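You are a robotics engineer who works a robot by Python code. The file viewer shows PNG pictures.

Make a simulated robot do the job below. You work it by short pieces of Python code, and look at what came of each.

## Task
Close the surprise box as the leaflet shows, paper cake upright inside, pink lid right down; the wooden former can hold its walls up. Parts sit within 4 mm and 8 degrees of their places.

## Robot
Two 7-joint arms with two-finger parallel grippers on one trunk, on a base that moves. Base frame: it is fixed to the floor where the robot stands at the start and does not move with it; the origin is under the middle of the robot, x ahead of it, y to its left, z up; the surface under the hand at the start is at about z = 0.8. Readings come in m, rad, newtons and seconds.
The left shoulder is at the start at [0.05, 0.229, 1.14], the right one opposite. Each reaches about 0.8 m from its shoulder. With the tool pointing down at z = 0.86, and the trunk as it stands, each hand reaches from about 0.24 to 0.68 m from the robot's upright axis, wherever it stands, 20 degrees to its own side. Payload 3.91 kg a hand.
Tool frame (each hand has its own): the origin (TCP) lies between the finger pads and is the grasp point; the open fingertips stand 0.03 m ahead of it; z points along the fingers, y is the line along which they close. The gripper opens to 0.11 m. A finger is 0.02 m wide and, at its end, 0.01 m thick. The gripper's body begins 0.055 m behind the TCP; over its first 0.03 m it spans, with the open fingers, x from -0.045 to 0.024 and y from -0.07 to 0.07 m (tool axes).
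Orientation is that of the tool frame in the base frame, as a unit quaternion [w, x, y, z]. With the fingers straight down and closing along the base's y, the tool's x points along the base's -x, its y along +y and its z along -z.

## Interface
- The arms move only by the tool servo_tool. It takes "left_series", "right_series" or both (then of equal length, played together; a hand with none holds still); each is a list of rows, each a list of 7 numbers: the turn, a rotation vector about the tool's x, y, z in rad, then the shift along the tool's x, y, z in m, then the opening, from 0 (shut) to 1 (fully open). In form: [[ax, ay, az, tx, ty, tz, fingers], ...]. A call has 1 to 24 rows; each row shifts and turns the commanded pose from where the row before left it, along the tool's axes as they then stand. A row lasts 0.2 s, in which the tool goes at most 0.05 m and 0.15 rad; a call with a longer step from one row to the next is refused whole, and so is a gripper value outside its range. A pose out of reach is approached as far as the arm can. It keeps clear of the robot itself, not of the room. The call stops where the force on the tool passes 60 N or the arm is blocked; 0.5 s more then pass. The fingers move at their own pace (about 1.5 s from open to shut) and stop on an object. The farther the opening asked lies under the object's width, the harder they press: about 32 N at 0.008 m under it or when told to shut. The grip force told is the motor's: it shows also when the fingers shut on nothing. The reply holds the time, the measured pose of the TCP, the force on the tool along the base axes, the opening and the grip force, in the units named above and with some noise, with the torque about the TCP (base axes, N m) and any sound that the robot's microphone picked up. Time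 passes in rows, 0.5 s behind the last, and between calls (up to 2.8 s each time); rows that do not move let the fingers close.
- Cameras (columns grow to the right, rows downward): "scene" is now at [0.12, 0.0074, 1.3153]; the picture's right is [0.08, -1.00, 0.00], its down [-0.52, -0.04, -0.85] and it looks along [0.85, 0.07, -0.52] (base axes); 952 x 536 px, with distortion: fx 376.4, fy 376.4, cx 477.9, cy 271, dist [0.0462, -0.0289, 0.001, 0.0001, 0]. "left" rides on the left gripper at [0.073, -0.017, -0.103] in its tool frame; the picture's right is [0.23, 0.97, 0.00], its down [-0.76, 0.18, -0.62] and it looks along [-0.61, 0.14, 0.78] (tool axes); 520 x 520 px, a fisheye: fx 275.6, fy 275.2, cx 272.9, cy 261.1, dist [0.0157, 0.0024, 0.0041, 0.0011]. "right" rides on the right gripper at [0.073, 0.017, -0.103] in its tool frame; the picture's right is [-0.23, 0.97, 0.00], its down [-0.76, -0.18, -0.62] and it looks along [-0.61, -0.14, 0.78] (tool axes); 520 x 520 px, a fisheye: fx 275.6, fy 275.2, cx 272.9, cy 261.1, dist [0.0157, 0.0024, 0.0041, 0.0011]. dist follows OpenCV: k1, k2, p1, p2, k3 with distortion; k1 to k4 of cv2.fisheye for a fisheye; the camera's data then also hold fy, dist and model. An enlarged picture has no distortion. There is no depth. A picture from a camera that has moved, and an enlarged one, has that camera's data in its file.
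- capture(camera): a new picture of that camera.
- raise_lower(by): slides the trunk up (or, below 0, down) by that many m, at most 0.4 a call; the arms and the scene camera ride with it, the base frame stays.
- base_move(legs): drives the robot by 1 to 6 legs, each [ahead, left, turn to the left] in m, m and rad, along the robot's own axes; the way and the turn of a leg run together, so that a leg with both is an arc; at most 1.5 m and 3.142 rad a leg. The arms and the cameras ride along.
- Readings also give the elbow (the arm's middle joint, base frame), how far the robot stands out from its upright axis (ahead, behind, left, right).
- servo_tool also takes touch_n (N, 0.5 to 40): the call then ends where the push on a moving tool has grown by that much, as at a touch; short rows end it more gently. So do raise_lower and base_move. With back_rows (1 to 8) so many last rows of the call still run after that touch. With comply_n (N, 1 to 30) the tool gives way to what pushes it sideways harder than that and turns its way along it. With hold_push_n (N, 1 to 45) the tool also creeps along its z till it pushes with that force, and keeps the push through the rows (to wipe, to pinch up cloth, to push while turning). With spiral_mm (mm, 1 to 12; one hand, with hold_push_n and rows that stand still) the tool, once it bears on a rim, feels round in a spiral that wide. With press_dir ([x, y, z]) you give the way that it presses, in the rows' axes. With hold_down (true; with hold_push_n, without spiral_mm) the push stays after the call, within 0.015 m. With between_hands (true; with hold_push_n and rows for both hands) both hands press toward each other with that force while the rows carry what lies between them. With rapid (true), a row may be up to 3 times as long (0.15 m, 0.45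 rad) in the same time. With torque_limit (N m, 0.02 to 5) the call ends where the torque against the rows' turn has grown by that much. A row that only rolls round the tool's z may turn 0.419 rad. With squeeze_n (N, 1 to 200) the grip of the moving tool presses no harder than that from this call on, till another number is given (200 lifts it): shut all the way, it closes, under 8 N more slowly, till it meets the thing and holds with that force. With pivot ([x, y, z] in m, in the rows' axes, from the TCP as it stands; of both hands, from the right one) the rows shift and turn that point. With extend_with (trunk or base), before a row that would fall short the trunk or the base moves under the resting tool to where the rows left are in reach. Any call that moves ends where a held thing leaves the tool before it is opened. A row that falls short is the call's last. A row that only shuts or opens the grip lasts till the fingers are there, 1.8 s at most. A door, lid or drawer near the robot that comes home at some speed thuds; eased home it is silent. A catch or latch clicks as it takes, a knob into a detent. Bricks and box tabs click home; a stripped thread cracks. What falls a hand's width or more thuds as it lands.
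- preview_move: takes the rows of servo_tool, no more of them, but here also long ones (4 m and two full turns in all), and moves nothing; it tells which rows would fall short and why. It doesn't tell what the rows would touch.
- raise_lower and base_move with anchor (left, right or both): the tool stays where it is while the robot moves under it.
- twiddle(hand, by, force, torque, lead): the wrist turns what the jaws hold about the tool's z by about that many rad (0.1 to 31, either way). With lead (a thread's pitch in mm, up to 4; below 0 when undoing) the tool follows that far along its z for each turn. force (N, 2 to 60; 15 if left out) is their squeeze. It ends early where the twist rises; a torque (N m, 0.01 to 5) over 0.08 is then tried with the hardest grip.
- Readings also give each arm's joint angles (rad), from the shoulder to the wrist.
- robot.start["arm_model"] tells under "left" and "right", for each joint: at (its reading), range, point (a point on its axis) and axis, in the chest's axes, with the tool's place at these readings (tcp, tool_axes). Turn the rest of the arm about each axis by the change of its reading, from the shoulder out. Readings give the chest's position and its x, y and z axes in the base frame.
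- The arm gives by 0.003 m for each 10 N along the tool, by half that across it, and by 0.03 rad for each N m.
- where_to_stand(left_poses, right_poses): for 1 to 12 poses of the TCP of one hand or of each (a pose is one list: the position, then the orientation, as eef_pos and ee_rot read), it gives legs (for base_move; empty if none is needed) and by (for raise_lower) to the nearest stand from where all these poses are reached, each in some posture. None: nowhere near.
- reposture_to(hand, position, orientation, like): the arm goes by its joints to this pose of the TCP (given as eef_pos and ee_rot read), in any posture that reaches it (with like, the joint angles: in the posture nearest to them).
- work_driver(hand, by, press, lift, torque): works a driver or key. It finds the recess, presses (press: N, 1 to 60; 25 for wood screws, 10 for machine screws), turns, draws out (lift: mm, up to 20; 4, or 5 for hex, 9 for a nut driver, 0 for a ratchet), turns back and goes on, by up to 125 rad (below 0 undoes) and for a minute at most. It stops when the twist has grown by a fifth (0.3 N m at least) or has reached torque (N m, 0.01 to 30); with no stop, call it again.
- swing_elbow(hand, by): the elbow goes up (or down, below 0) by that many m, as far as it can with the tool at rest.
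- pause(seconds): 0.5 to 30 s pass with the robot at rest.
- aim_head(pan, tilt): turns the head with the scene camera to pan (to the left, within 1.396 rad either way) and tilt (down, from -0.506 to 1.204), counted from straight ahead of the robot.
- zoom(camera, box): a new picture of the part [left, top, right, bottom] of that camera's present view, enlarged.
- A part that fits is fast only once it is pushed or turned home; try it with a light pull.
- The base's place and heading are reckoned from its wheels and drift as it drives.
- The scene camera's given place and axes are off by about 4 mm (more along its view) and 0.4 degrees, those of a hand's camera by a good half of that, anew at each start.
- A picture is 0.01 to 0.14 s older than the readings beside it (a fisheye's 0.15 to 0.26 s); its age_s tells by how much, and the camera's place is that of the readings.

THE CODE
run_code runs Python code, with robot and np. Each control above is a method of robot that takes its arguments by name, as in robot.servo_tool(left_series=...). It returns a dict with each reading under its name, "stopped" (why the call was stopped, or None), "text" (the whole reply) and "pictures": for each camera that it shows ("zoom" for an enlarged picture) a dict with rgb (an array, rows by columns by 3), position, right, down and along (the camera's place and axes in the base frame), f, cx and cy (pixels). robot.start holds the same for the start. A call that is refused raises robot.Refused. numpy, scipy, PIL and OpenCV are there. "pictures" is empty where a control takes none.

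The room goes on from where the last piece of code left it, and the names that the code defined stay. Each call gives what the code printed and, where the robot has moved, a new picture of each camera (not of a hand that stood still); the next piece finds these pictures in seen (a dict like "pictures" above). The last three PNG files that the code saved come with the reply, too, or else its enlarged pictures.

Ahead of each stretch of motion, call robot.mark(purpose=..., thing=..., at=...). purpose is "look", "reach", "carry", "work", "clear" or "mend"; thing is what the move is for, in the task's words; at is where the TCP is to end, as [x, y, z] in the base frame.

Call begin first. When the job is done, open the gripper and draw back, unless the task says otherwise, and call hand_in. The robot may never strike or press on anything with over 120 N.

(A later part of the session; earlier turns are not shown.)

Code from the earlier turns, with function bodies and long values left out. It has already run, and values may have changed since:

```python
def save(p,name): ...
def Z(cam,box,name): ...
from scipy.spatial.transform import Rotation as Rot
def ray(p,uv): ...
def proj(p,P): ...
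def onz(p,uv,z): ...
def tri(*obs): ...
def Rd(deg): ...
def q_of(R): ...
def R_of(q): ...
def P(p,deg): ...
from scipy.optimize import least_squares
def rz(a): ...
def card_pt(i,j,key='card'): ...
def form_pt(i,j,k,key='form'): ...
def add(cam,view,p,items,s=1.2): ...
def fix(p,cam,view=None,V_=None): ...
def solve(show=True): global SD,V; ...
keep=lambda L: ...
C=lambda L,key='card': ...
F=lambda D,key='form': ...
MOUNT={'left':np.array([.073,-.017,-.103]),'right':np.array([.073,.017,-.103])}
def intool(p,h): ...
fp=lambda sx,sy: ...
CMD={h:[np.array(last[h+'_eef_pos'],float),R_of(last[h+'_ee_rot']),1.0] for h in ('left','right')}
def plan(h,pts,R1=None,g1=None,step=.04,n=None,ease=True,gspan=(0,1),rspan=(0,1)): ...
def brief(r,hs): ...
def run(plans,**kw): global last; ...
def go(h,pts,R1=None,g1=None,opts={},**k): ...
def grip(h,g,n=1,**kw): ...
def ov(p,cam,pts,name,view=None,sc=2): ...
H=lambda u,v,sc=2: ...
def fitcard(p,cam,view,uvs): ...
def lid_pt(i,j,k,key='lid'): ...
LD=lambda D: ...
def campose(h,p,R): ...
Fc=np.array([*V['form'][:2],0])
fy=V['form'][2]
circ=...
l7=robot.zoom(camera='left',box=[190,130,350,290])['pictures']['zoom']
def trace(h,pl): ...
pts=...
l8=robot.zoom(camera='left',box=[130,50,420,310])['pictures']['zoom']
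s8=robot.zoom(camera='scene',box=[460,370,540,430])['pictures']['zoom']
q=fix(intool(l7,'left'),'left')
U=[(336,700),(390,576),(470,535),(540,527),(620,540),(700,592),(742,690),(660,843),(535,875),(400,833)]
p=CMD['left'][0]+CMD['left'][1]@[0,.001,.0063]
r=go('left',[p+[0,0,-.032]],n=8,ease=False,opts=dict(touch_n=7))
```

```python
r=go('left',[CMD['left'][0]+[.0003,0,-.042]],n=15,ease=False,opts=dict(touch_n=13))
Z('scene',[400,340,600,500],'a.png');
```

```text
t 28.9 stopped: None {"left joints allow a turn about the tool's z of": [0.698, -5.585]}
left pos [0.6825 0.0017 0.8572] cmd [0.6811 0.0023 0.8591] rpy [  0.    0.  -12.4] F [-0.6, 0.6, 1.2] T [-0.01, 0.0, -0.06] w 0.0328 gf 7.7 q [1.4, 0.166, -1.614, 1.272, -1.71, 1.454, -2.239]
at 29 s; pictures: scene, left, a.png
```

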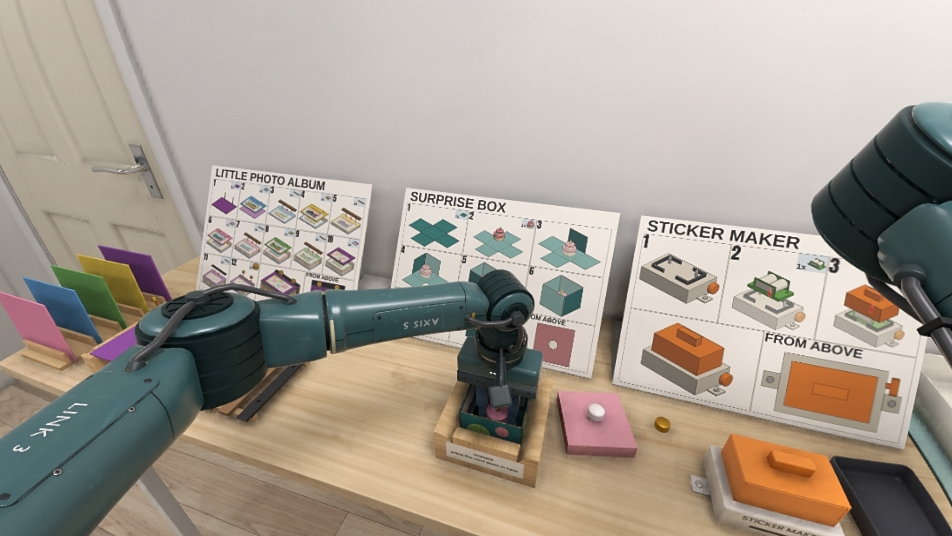

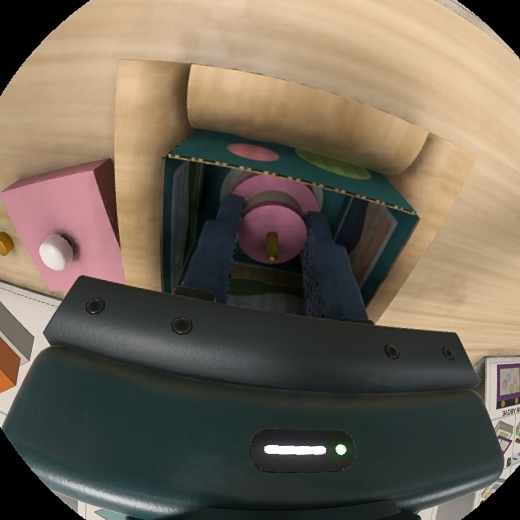

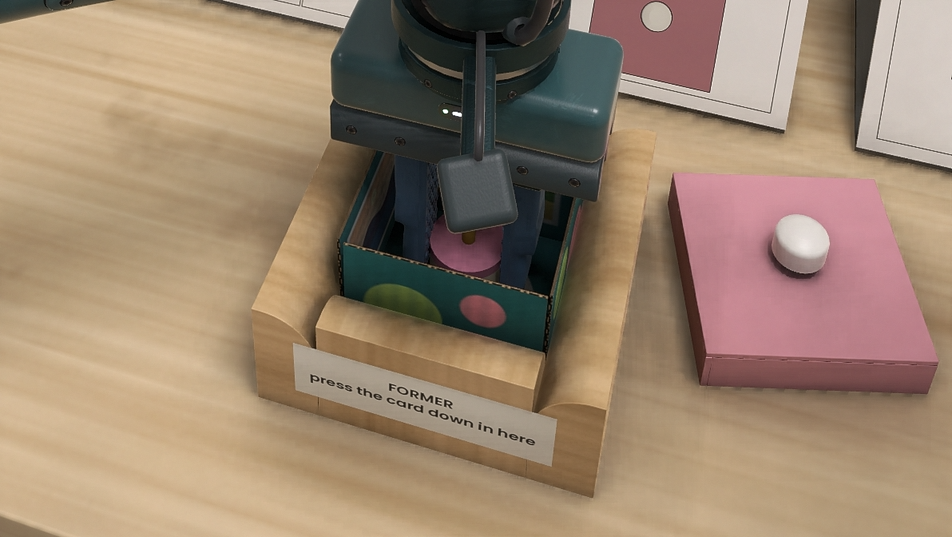

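```python
r=go('left',[CMD['left'][0]+[0,0,-.009]],n=6,ease=False,opts=dict(touch_n=6))
l9=robot.zoom(camera='left',box=[110,50,480,320])['pictures']['zoom']
ov(l9,'left',pts,'a.png',sc=3)
l9b=robot.zoom(camera='left',box=[190,130,350,290])['pictures']['zoom']
ov(intool(l9b,'left'),'left',circ((-.0005,0),.0175,.0135),'b.png');
```

```text
t 30.6 stopped: stopped in row 6 (left hand): the force on the tool changed by as much as was asked; the commanded pose now lies on the row's line, as far along as the tool got {"left joints allow a turn about the tool's z of": [0.698, -5.585], 'stopped in row 6 (left hand)': "the force on the tool changed by as much as was asked; the commanded pose now lies on the row's line, as far along as the tool got"}
left pos [0.6814 0.003  0.8566] cmd [0.6814 0.003  0.8566] rpy [  0.    0.  -12.4] F [0.1, 0.1, 0.8] T [0.04, -0.01, 0.01] w 0.0328 gf 8.1 q [1.396, 0.164, -1.618, 1.269, -1.714, 1.449, -2.241]
at 31 s; pictures: scene, left, a.png, b.png
```

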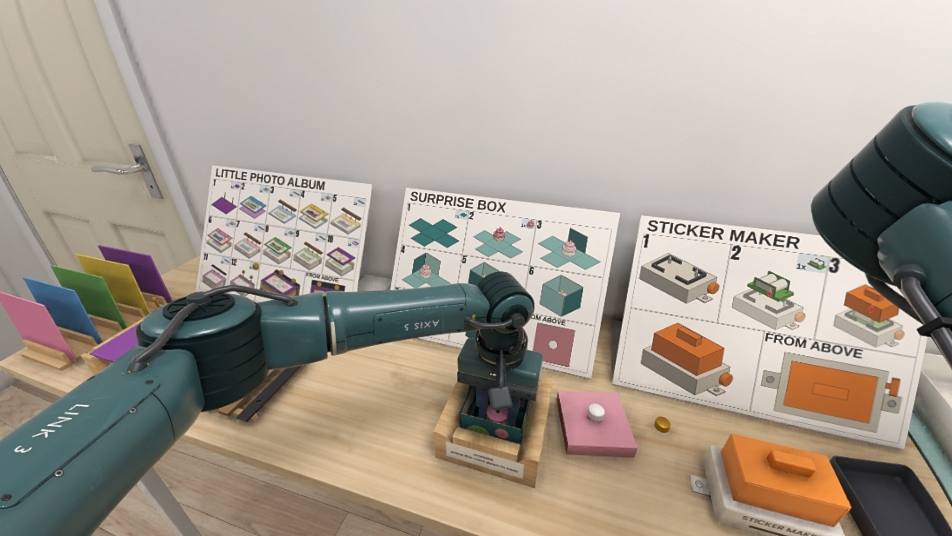

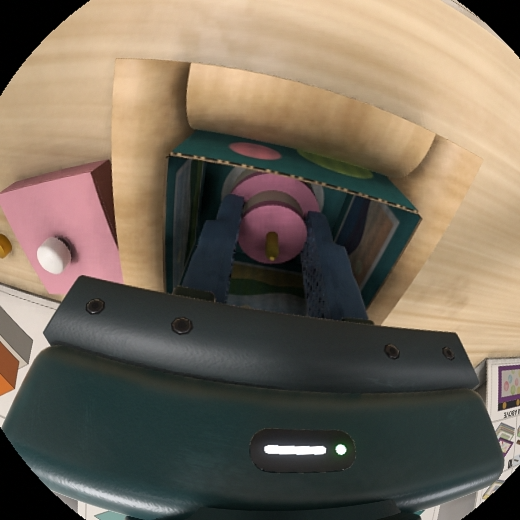

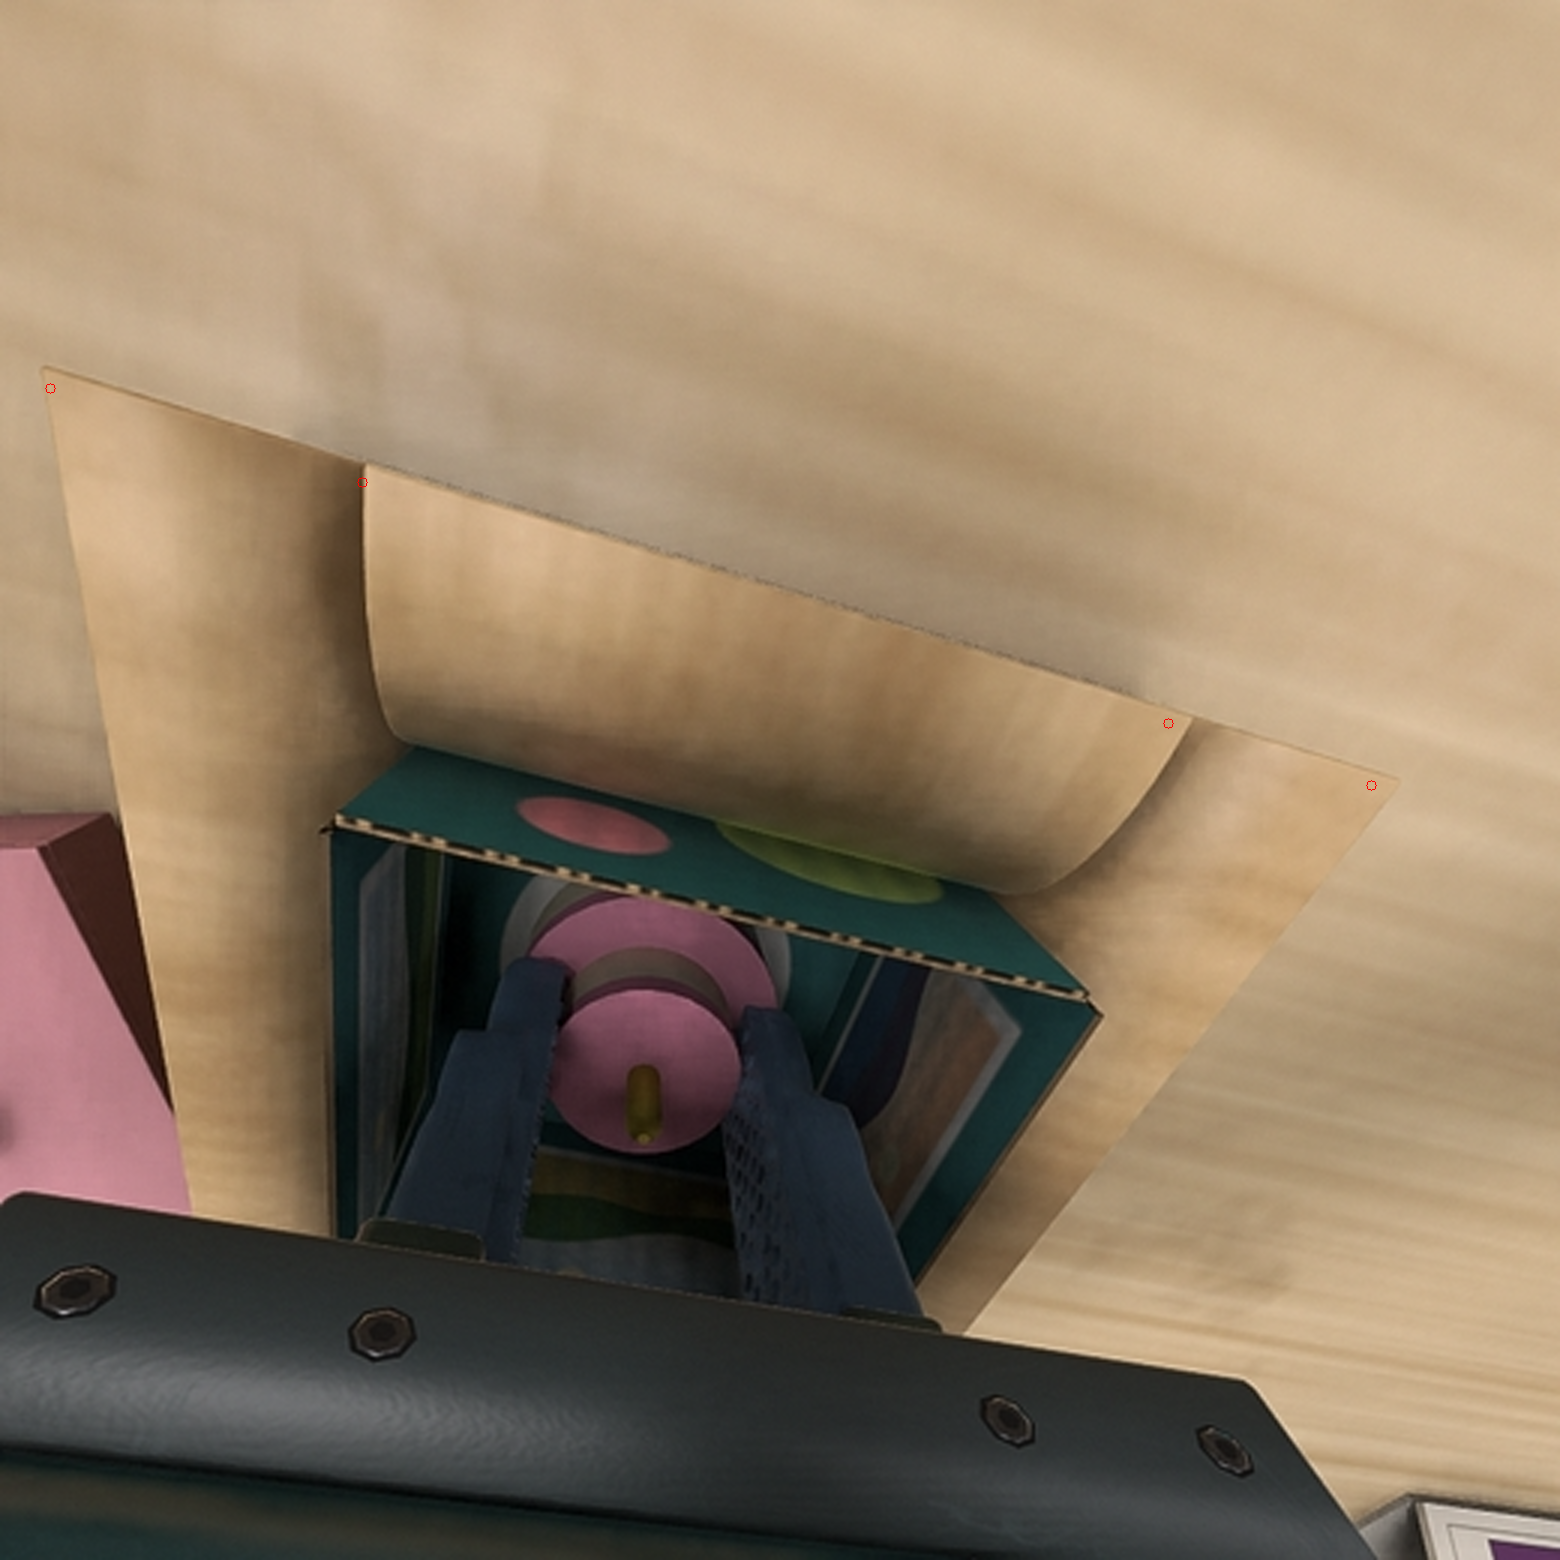

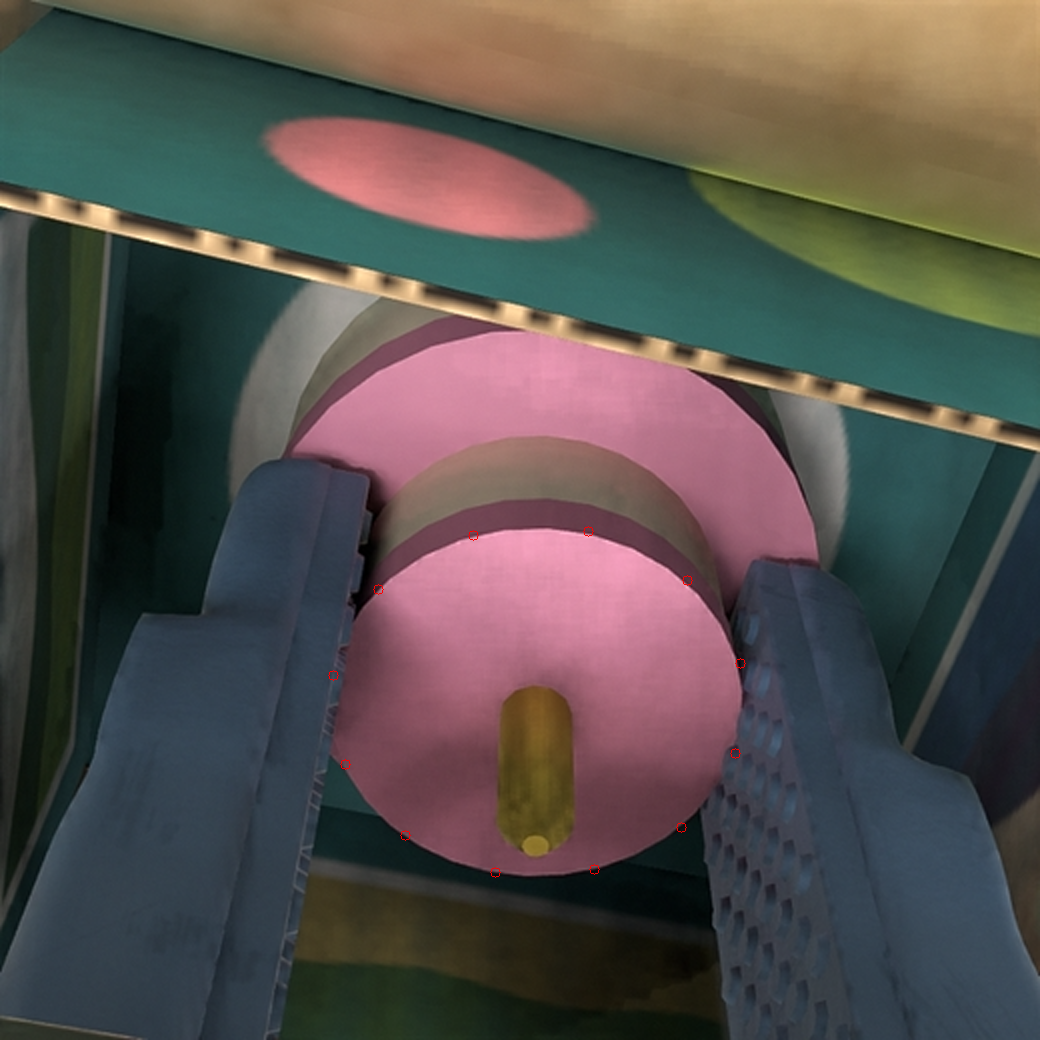

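```python
q=fix(intool(l9,'left'),'left')
for z in (-.005,-.004,-.003):
    a,b,c,d=[onz(q,H(*u,3),z) for u in [(1400,777),(41,365),(1194,715),(365,463)]]; w=np.linalg.norm(a-b)
    print(z,'outer',round(w,4),'inner',np.linalg.norm(c-d).round(4),'centre',(a+b)/2-[w/2,0,0],np.degrees(np.arctan2(*(a-b)[:2])))
for z in (-.020,-.021,-.022):
    print(z,[onz(q,H(*u,3),z)[:2] for u in [(335,815),(1089,992),(321,831),(1103,1016)]])
Lc=np.array([*V['lid'][:2],0]); ly=np.degrees(V['lid'][2]); p=CMD['left'][0]
pl=plan('left',[p+[0,0,.09],p+[0,0,.11],Lc+[0,0,.97],Lc+[0,0,.8545]],Rd(ly),.38,n=14,rspan=(.3,.9))
print(robot.preview_move(left_series=pl[0])['text'])
print(robot.where_to_stand(left_poses=[P(Lc+[0,0,.853],ly),P(Lc+[0,0,.95],ly),P(Fc+[0,0,.96],-12.5),P(Fc+[0,0,.9],-12.5)])['text'])
print(robot.where_to_stand(right_poses=[P(Lc+[0,0,.853],ly),P(Lc+[0,0,.95],ly),P(Fc+[0,0,.96],-12.5),P(Fc+[0,0,.9],-12.5)])['text'])
```

```text
-0.005 outer 0.1464 inner 0.0904 centre [-0.0007  0.0009 -0.005 ] -0.32045865571104776
-0.004 outer 0.1479 inner 0.0914 centre [-0.0015  0.001  -0.004 ] -0.3204586557110399
-0.003 outer 0.1494 inner 0.0923 centre [-0.0022  0.0012 -0.003 ] -0.32045865571104276
-0.02 [array([ 0.0447, -0.0428]), array([0.0444, 0.0434]), array([ 0.0427, -0.0443]), array([0.0419, 0.0469])]
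-0.021 [array([ 0.045 , -0.0425]), array([0.0447, 0.0427]), array([ 0.0431, -0.0439]), array([0.0423, 0.0461])]
-0.022 [array([ 0.0454, -0.0422]), array([0.0451, 0.042 ]), array([ 0.0435, -0.0436]), array([0.0427, 0.0454])]
left hand would fall short: row 12, 13 (row 12: joint 2 at its end (1 is at the shoulder); short by 0.012 m and 0.017 rad; no clear posture reaches the last pose from here; it does with the base 0.1 m ahead and 0.0 to the left; it does with the tool turned by [-0.175, -0.192, 0.0] rad about the base axes; with extend_with the robot looks for a place from which the rows are in reach)
legs: [[0.15, -0.075, 0.0]]
by: 0.0
legs: [[0.0, 0.0, 0.262]]
by: 0.0
at 31 s; pictures: scene
```

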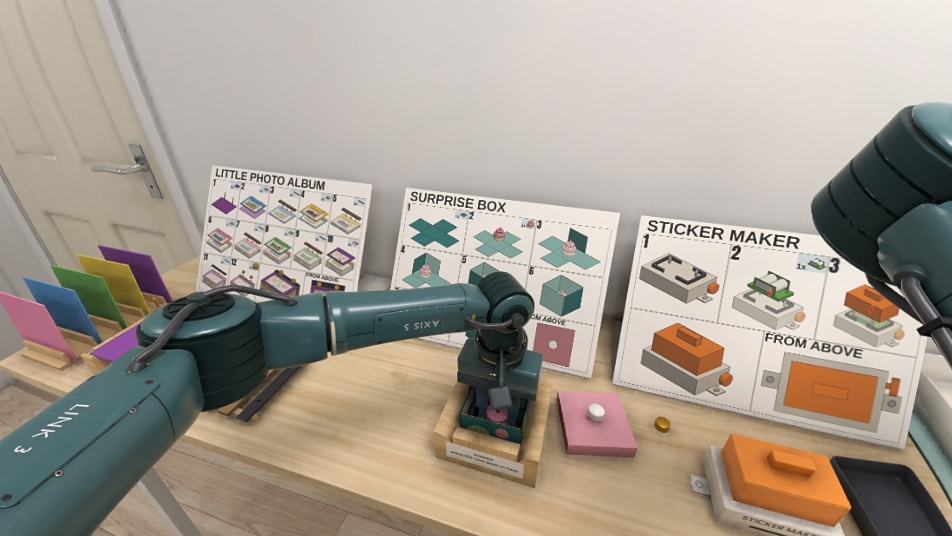

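```python
robot.mark(purpose='clear',thing='paper cake',at=[.682,.003,.93])
r=grip('left',.38)
r=go('left',[CMD['left'][0]+[0,0,.072]],n=5)
Z('scene',[425,355,565,490],'a.png')
R0p=robot.start['pictures']['right']
for uv in [(228,2),(230,70),(236,138)]: print('mint edge',onz(R0p,uv,.8),'floor beside',onz(R0p,uv,0))
for uv in [(385,2),(410,7),(430,5)]: print('base',onz(R0p,uv,.1))
print(robot.preview_move(left_series=plan('left',[Lc+[0,.10,.853]],Rd(ly))[0])['text'])
Z('right',[180,0,480,160],'b.png');
```

```text
t 31.2 stopped: None {'left_mean force': [-0.16, 0.01, 0.38], 'right_mean force': [0.12, 0.04, -0.24], "left joints allow a turn about the tool's z of": [0.698, -5.585]}
left pos [0.6814 0.0031 0.8566] cmd [0.6814 0.003  0.8566] rpy [  0.    0.  -12.4] F [0.5, 0.1, 0.1] T [-0.03, 0.01, 0.01] w 0.0418 gf 0.2 q [1.396, 0.164, -1.618, 1.269, -1.714, 1.449, -2.241]
t 32.6 stopped: None {"left joints allow a turn about the tool's z of": [0.698, -5.236]}
left pos [0.6818 0.0021 0.93  ] cmd [0.6814 0.003  0.9286] rpy [ -0.11  -0.01 -12.4 ] F [-0.1, 0.3, 0.6] T [0.01, -0.02, -0.03] w 0.0418 gf 0.2 q [1.508, 0.182, -1.552, 1.318, -1.632, 1.562, -2.222]
mint edge [ 0.2309 -0.5382  0.8   ] floor beside [-0.0019 -0.6031  0.    ]
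mint edge [ 0.3139 -0.5575  0.8   ] floor beside [ 0.2706 -0.6667  0.    ]
mint edge [ 0.3995 -0.5739  0.8   ] floor beside [ 0.5518 -0.7205  0.    ]
base [ 0.1152 -0.0619  0.1   ]
base [0.1348 0.0331 0.1   ]
base [0.1243 0.1184 0.1   ]
every row is in reach
at 33 s; pictures: scene, left, a.png, b.png
```

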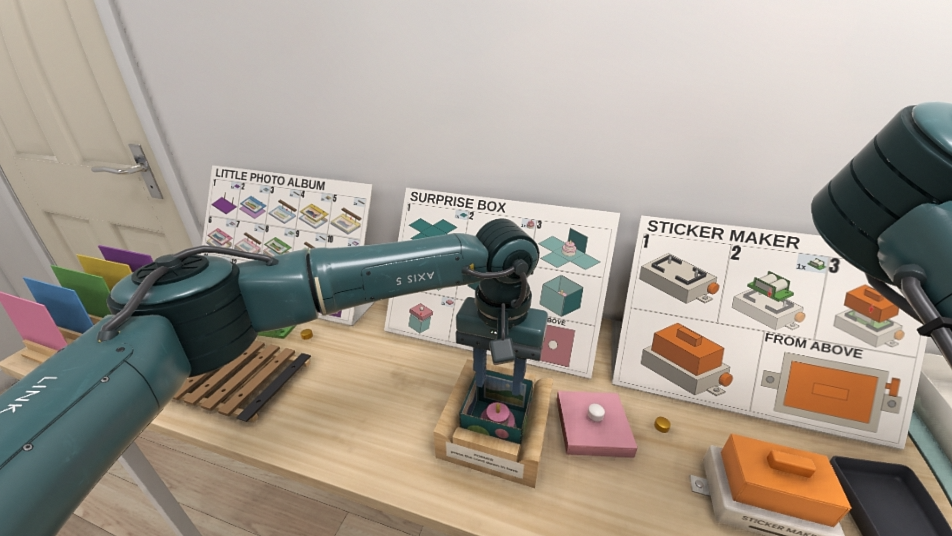

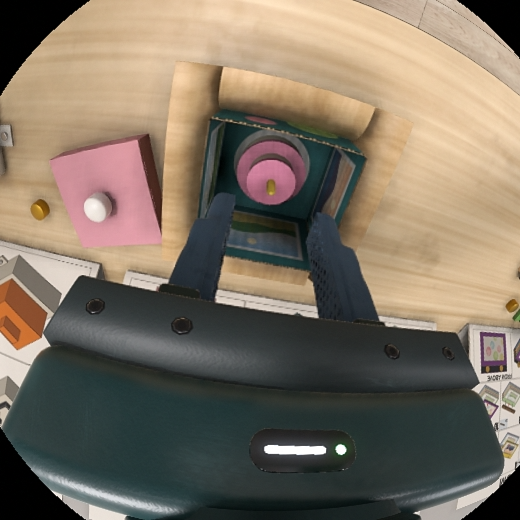

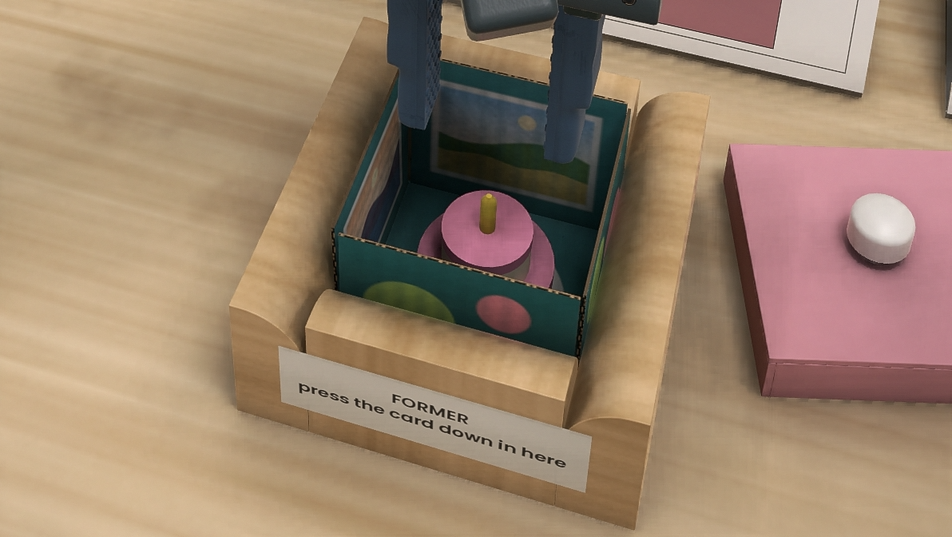

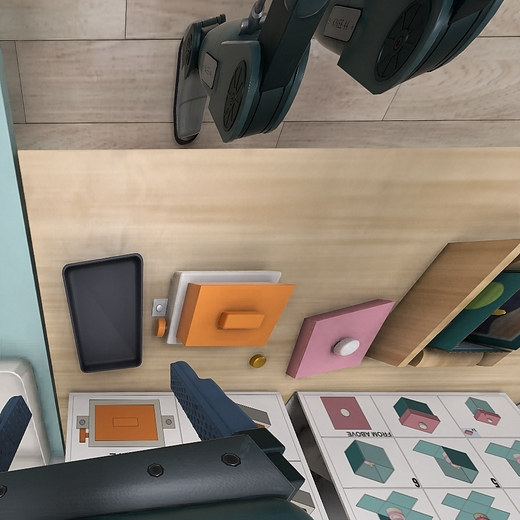

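```python
robot.mark(purpose='reach',thing='pink lid',at=[float(Lc[0]),float(Lc[1]),.8545])
r=robot.base_move(legs=[[0,-.12,0]]); last=r
CMD['left'][0]=np.array(r['left_eef_pos']); CMD['left'][1]=R_of(r['left_ee_rot']); brief(r,['left'])
if not r['stopped']:
    pl=plan('left',[Lc+[0,0,.915],Lc+[0,0,.878]],Rd(ly),.38,n=5)
    r=run({'left':(pl[0]+[[0,0,0,0,0,0,.38]],pl[1])})
    l10=robot.zoom(camera='left',box=[150,90,400,320])['pictures']['zoom']
    print(ov(l10,'left',[lid_pt(i,j,k)(V) for k in (1,0) for i in (-1,1) for j in (1,-1)]+circ(Lc,.013,.84),'a.png')[:8])
    s10=Z('scene',[340,340,580,500],'b.png')
```

```text
t 34.2 stopped: None {}
left pos [ 0.6822 -0.118   0.9273] cmd [ 0.6822 -0.118   0.9273] rpy [  0.13  -0.1  -12.29] F [0.3, -0.5, -0.6] T [0.01, 0.0, 0.0] w 0.0418 gf 0.1 q [1.508, 0.182, -1.552, 1.318, -1.632, 1.564, -2.222]
t 35.5 stopped: None {"left joints allow a turn about the tool's z of": [0.873, -5.061]}
left pos [ 0.6992 -0.1481  0.8781] cmd [ 0.7008 -0.149   0.878 ] rpy [0.13 0.57 2.75] F [0.2, -0.1, 0.5] T [-0.01, -0.04, -0.03] w 0.0418 gf 0.0 q [1.429, 0.035, -1.59, 1.086, -1.679, 1.489, -2.039]
[[434.1 180.5]
 [123.9  99.9]
 [333.7 407. ]
 [110.3 367.3]
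 [415.1 164.4]
 [138.4  91.4]
 [327.4 377.7]
 [121.9 339.2]]
at 35 s; pictures: scene, right, left, a.png, b.png
```

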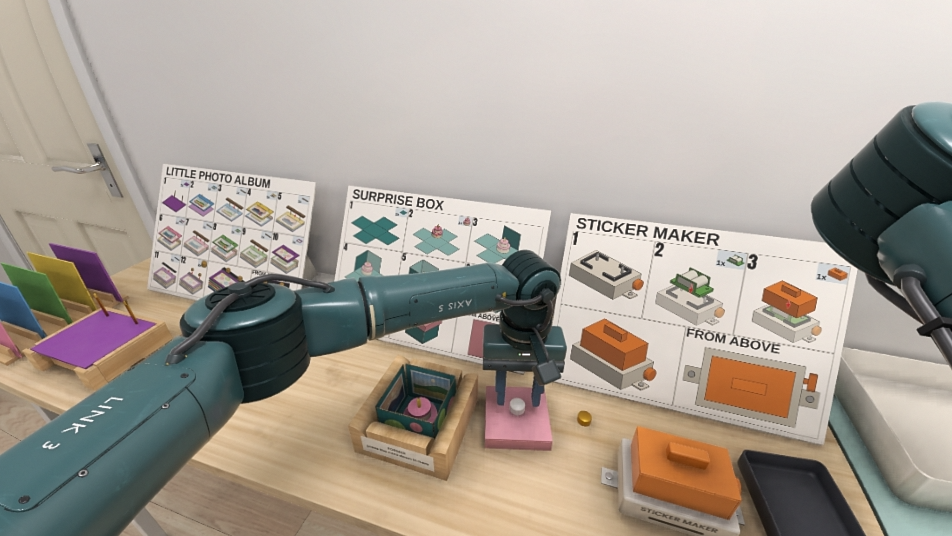

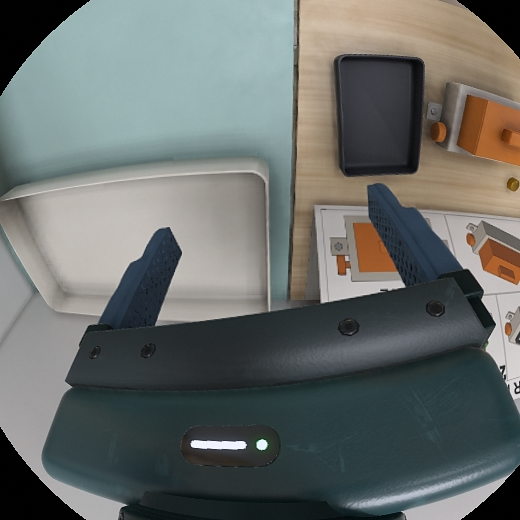

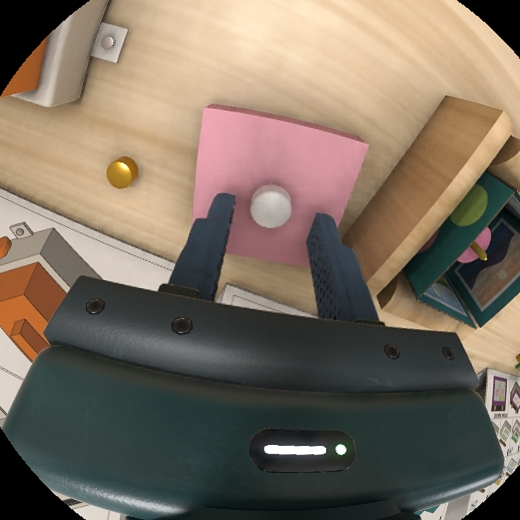

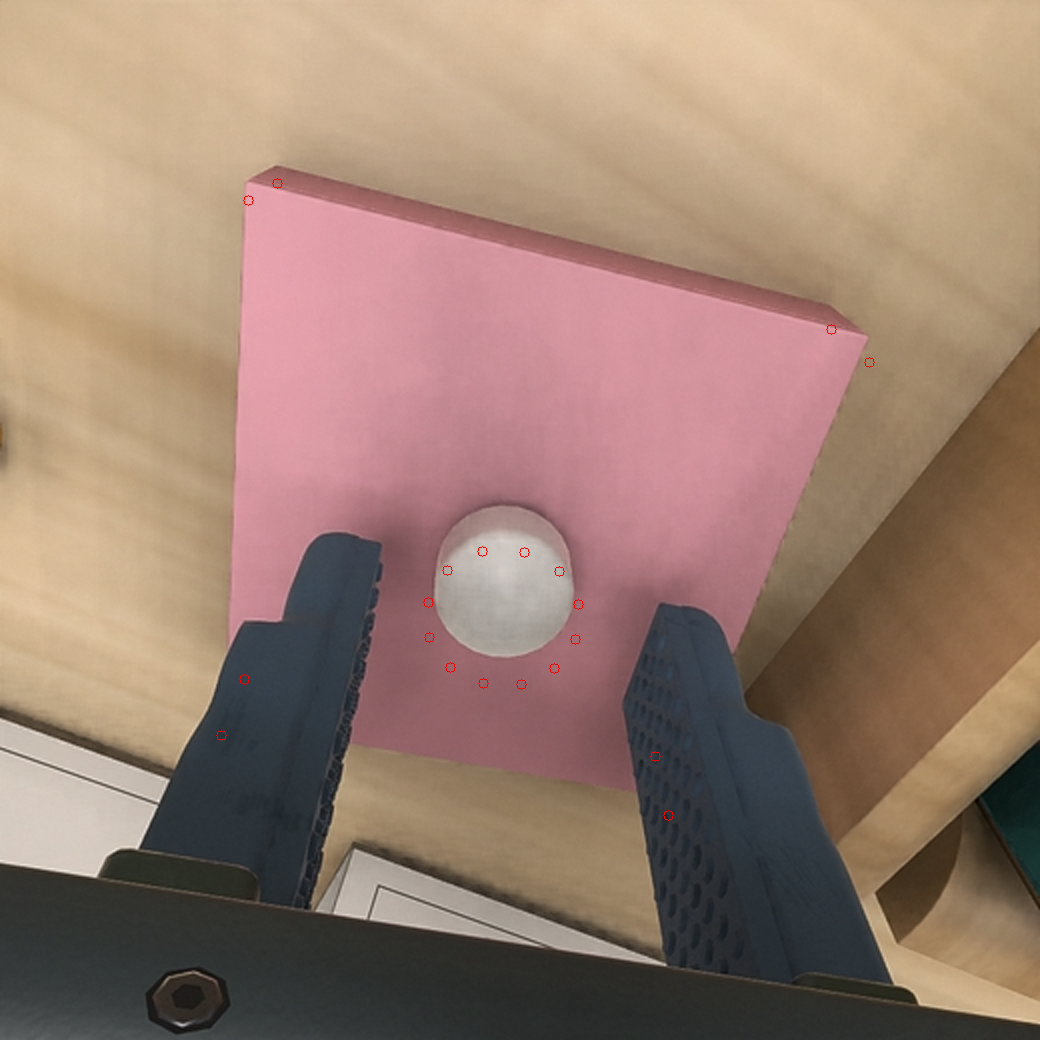

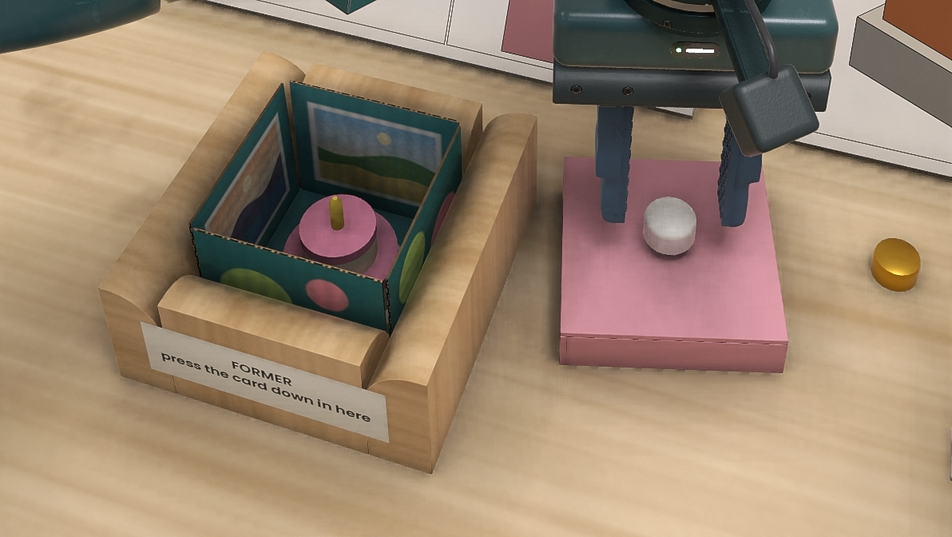

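```python
def fitlid(p,obs,z0):
    q=fix(intool(p,'left'),'left'); a,h=V['lidsz']; Rm=R_of(last['left_ee_rot'])
    M=np.array([[i*a,j*a,(k-1)*h] for i,j,k in obs]); U=np.array(list(obs.values()))
    s=least_squares(lambda x:(proj(q,(x[:3]+M@rz(x[3]).T)@Rm)-U).ravel(),[0,0,-z0,0])
    print('lid top centre rel TCP (base axes)',s.x[:3],'yaw',np.degrees(s.x[3]),'res',np.abs(s.fun).max()); return s.x
xl=fitlid(l10,{(-1,-1,1):H(246,183),(-1,1,1):H(868,336),(-1,-1,0):H(276,166),(-1,1,0):H(829,305)},.056)
q=fix(intool(l10,'left'),'left'); print('far edge',onz(q,H(500,769),-xl[2]),'near',onz(q,H(246,183),-xl[2]),onz(q,H(868,336),-xl[2]))
s11=Z('scene',[345,352,485,482],'a.png')
```

```text
lid top centre rel TCP (base axes) [ 0.0002 -0.0006 -0.0581] yaw 3.5082286080976237 res 0.6217386189755416
far edge [-0.0504  0.0096  0.0581] near [ 0.0477 -0.0506  0.0581] [0.0491 0.0477 0.0581]
at 35 s; pictures: a.png
```

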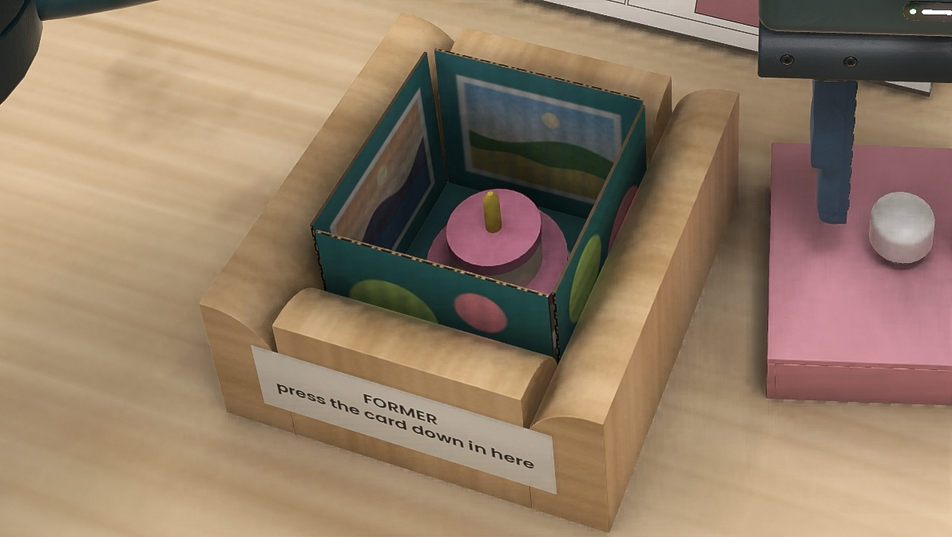

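```python
def pnp_form(p,cam,Dd):
    q=fix(p,cam); X=np.array([form_pt(*k)(V) for k in Dd]); U=np.array(list(Dd.values()))
    def mk(x):
        Rr=Rot.from_rotvec(x[3:]).as_matrix(); o=dict(q); o.update(position=q['position']+x[:3],right=Rr@q['right'],down=Rr@q['down'],along=Rr@q['along']); return o
    s=least_squares(lambda x:np.r_[(proj(mk(x),X)-U).ravel(),x/np.array([.004,.004,.003,.003,.003,.008])],np.zeros(6)); print('pnp',s.x,np.abs(s.fun).max()); return mk(s.x)
inF=lambda X:rz(-fy)@(X-Fc)
q11=pnp_form(s11,'scene',{(-2,2,1):(199,303),(-2,2,0):(227,412),(-2,-2,1):(604,423),(-2,-2,0):(610,532),(2,-2,1):(739,93),(2,2,1):(402,14),(-2,1,1):(272,325),(-2,-1,1):(521,399),(2,1,1):(465,29),(2,-1,1):(672,76)})
for n,us in dict(near=[(316,231),(549,295)],right=[(555,293),(645,102)],back=[(435,49),(641,99)],left=[(311,227),(426,51)]).items(): print(n,[inF(onz(q11,u,.877))[:2] for u in us])
print('candle',inF(onz(q11,(490,193),.861)))
a,b,c=onz(q11,(768,357),.822),onz(q11,(772,143),.822),onz(q11,(951,363),.822); print('lid',a,b,np.degrees(np.arctan2(*(b-a)[1::-1])),np.degrees(np.arctan2(*(c-a)[1::-1]))+90)
CMD['left'][0]=np.array(last['left_eef_pos']); CMD['left'][1]=R_of(last['left_ee_rot'])
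t=CMD['left'][0]+[xl[0]+.0003,xl[1]-.0003,0]; t[2]=.8548
r=go('left',[t],Rd(3.4),n=3)
r=grip('left',.1,squeeze_n=25)
l11=robot.zoom(camera='left',box=[150,90,400,320])['pictures']['zoom']
lidtool=lambda z:[[i*.0492,j*.0492,z+k*.0219] for k in (0,1) for i in (1,-1) for j in (-1,1)]
print(ov(intool(l11,'left'),'left',lidtool(.033),'a.png'))
```

```text
pnp [-0.0003 -0.0009 -0.0019 -0.0001 -0.0035  0.0005] 1.164612457883743
near [array([-0.0469,  0.041 ]), array([-0.0467, -0.0444])]
right [array([-0.0454, -0.046 ]), array([ 0.0414, -0.0456])]
back [array([0.0426, 0.041 ]), array([ 0.0424, -0.0437])]
left [array([-0.046 ,  0.0434]), array([0.0406, 0.0439])]
candle [-0.0023 -0.0016  0.861 ]
lid [ 0.6504 -0.1021  0.822 ] [ 0.748  -0.0975  0.822 ] 2.721903856889418 2.789880396932233
t 36.4 stopped: None {"left joints allow a turn about the tool's z of": [0.873, -5.061]}
left pos [ 0.7003 -0.149   0.8538] cmd [ 0.6997 -0.149   0.8548] rpy [-0.36 -0.45  3.21] F [0.2, -0.4, 0.2] T [0.03, 0.0, 0.01] w 0.0418 gf 0.1 q [1.393, 0.033, -1.611, 1.077, -1.709, 1.436, -2.032]
t 37.6 stopped: None {'left_mean force': [-0.22, 0.02, 0.32], 'right_mean force': [-0.2, -0.16, 0.0], "left joints allow a turn about the tool's z of": [0.873, -5.061]}
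left pos [ 0.7003 -0.149   0.8538] cmd [ 0.6997 -0.149   0.8548] rpy [-0.36 -0.45  3.21] F [-0.3, -0.3, -0.7] T [-0.02, -0.01, 0.01] w 0.0224 gf 23.0 q [1.393, 0.033, -1.611, 1.077, -1.709, 1.438, -2.03]
[[106.2  98.3]
 [466.4 191.6]
 [ 97.8 395.4]
 [344.9 437.4]
 [125.5  88. ]
 [441.4 171.3]
 [111.8 361.7]
 [337.3 402.4]]
at 38 s; pictures: scene, left, a.png
```

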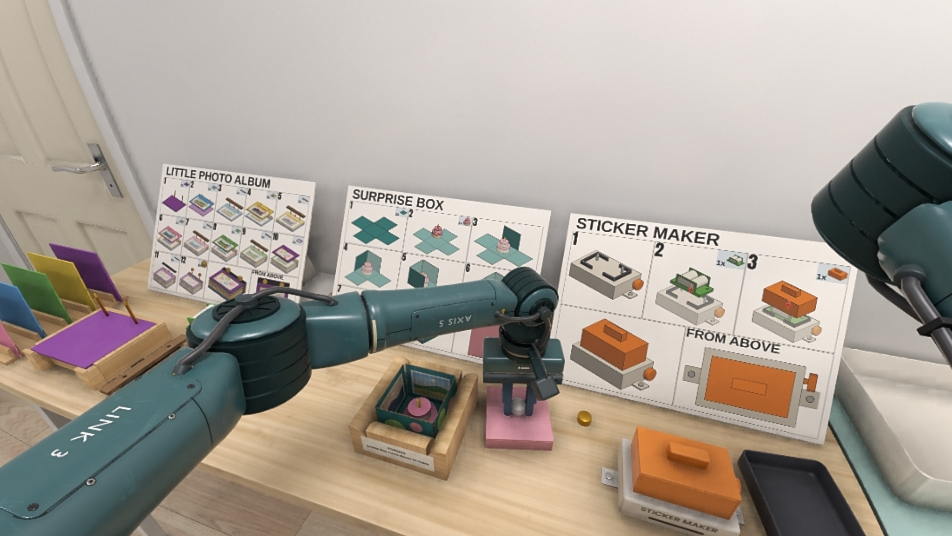

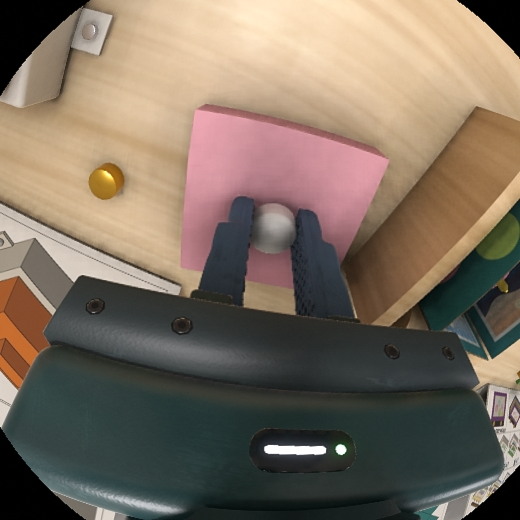

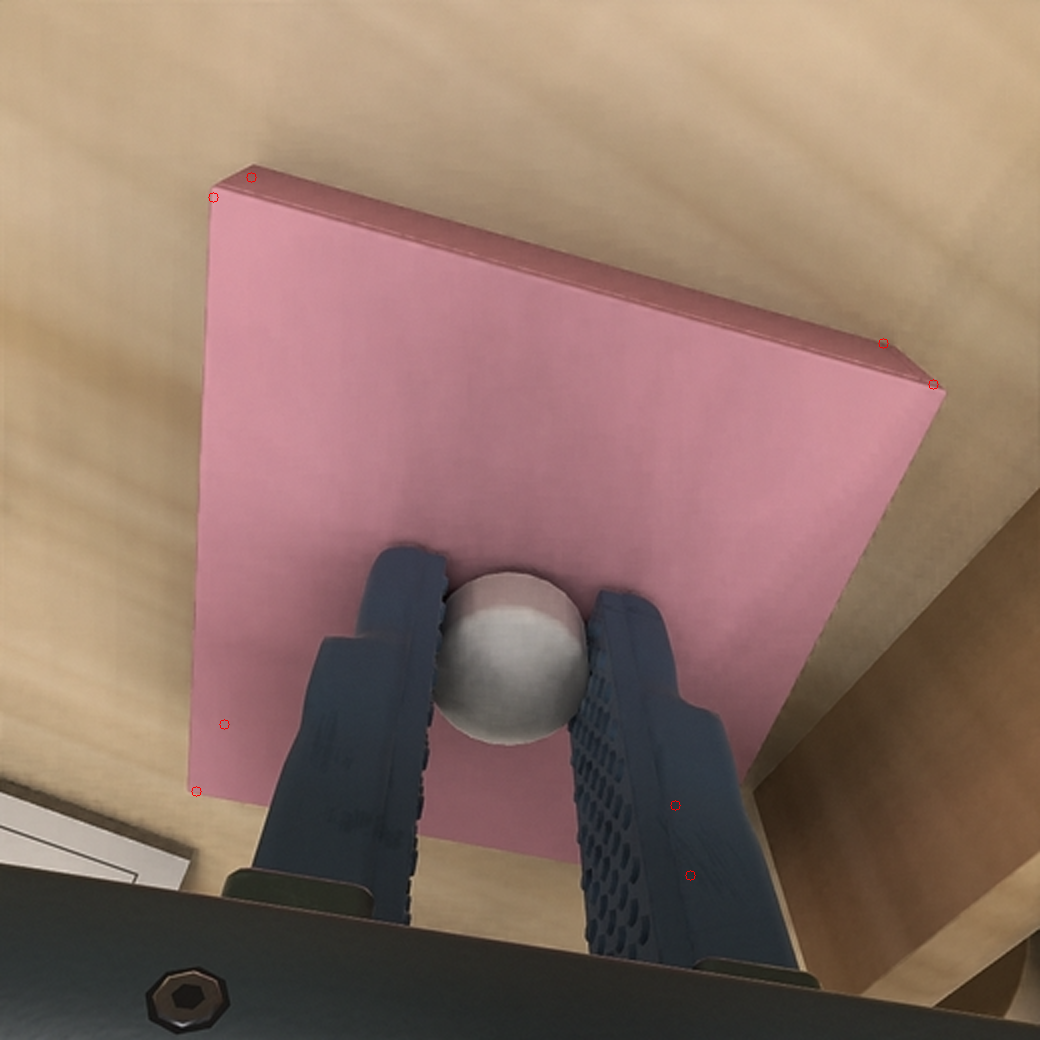

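```python
xl=fitlid(l11,{(-1,-1,1):H(211,187),(-1,1,1):H(946,392),(1,-1,1):H(188,791),(-1,-1,0):H(254,164),(-1,1,0):H(892,344)},.032)
Rm=R_of(last['left_ee_rot']); dR=rz(fy-xl[3])
CMD['left'][0]=np.array(last['left_eef_pos']); CMD['left'][1]=Rm
p=CMD['left'][0]; Tl=Fc+[-.0008,0,0]-dR@[xl[0],xl[1],0]
pl=plan('left',[p+[0,-.004,.09],p+[0,0,.13],Tl+[0,0,.995],Tl+[0,0,.937]],dR@Rm,n=12,rspan=(.3,.85))
ok=True
for pp in trace('left',pl):
    print(pp,'bottom',round(pp[2]-.054,4))
    if (pp[2]-.054<.862 and pp[1]>p[1]+.008) or (pp[2]-.054<.881 and pp[1]>p[1]+.025): ok=False
pv=robot.preview_move(left_series=pl[0]+[[0,0,0,0,0,.03,.1]])['text']; print(pv,ok)
if ok and pv.startswith('every'):
    robot.mark(purpose='carry',thing='pink lid',at=[float(Tl[0]),float(Tl[1]),.91])
    r=run({'left':(pl[0]+[[0,0,0,0,0,0,.1]],pl[1])})
    l12=robot.zoom(camera='left',box=[150,50,430,310])['pictures']['zoom']
    ov(l12,'left',pts+[Fc+rz(fy)@[-.0453,j*.0428,.875] for j in (1,-1)],'a.png',sc=3)
    s12=Z('scene',[345,342,485,482],'b.png')
```

```text
lid top centre rel TCP (base axes) [-0.0006 -0.0005 -0.0306] yaw 2.3898987993722187 res 1.4640037771299603
[ 0.7003 -0.1496  0.869 ] bottom 0.815
[ 0.7002 -0.1496  0.8858] bottom 0.8318
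[ 0.7    -0.1481  0.9054] bottom 0.8514
[ 0.6994 -0.1424  0.9276] bottom 0.8736
[ 0.6978 -0.1284  0.9489] bottom 0.8949
[ 0.6953 -0.1059  0.9642] bottom 0.9102
[ 0.6924 -0.0799  0.9718] bottom 0.9178
[ 0.6895 -0.0543  0.9733] bottom 0.9193
[ 0.6869 -0.0318  0.9701] bottom 0.9161
[ 0.6849 -0.0137  0.9628] bottom 0.9088
[ 0.6835 -0.0016  0.9514] bottom 0.8974
[0.683  0.0026 0.937 ] bottom 0.883
every row is in reach True
t 40.4 stopped: None {"left joints allow a turn about the tool's z of": [0.524, -5.236]}
left pos [0.6839 0.0026 0.9388] cmd [0.683  0.0026 0.937 ] rpy [  0.13  -0.1  -11.48] F [0.5, 0.4, -0.3] T [0.0, 0.0, 0.01] w 0.0224 gf 23.2 q [1.515, 0.518, -1.527, 1.536, -1.621, 1.583, -2.328]
at 40 s; pictures: scene, left, a.png, b.png
```

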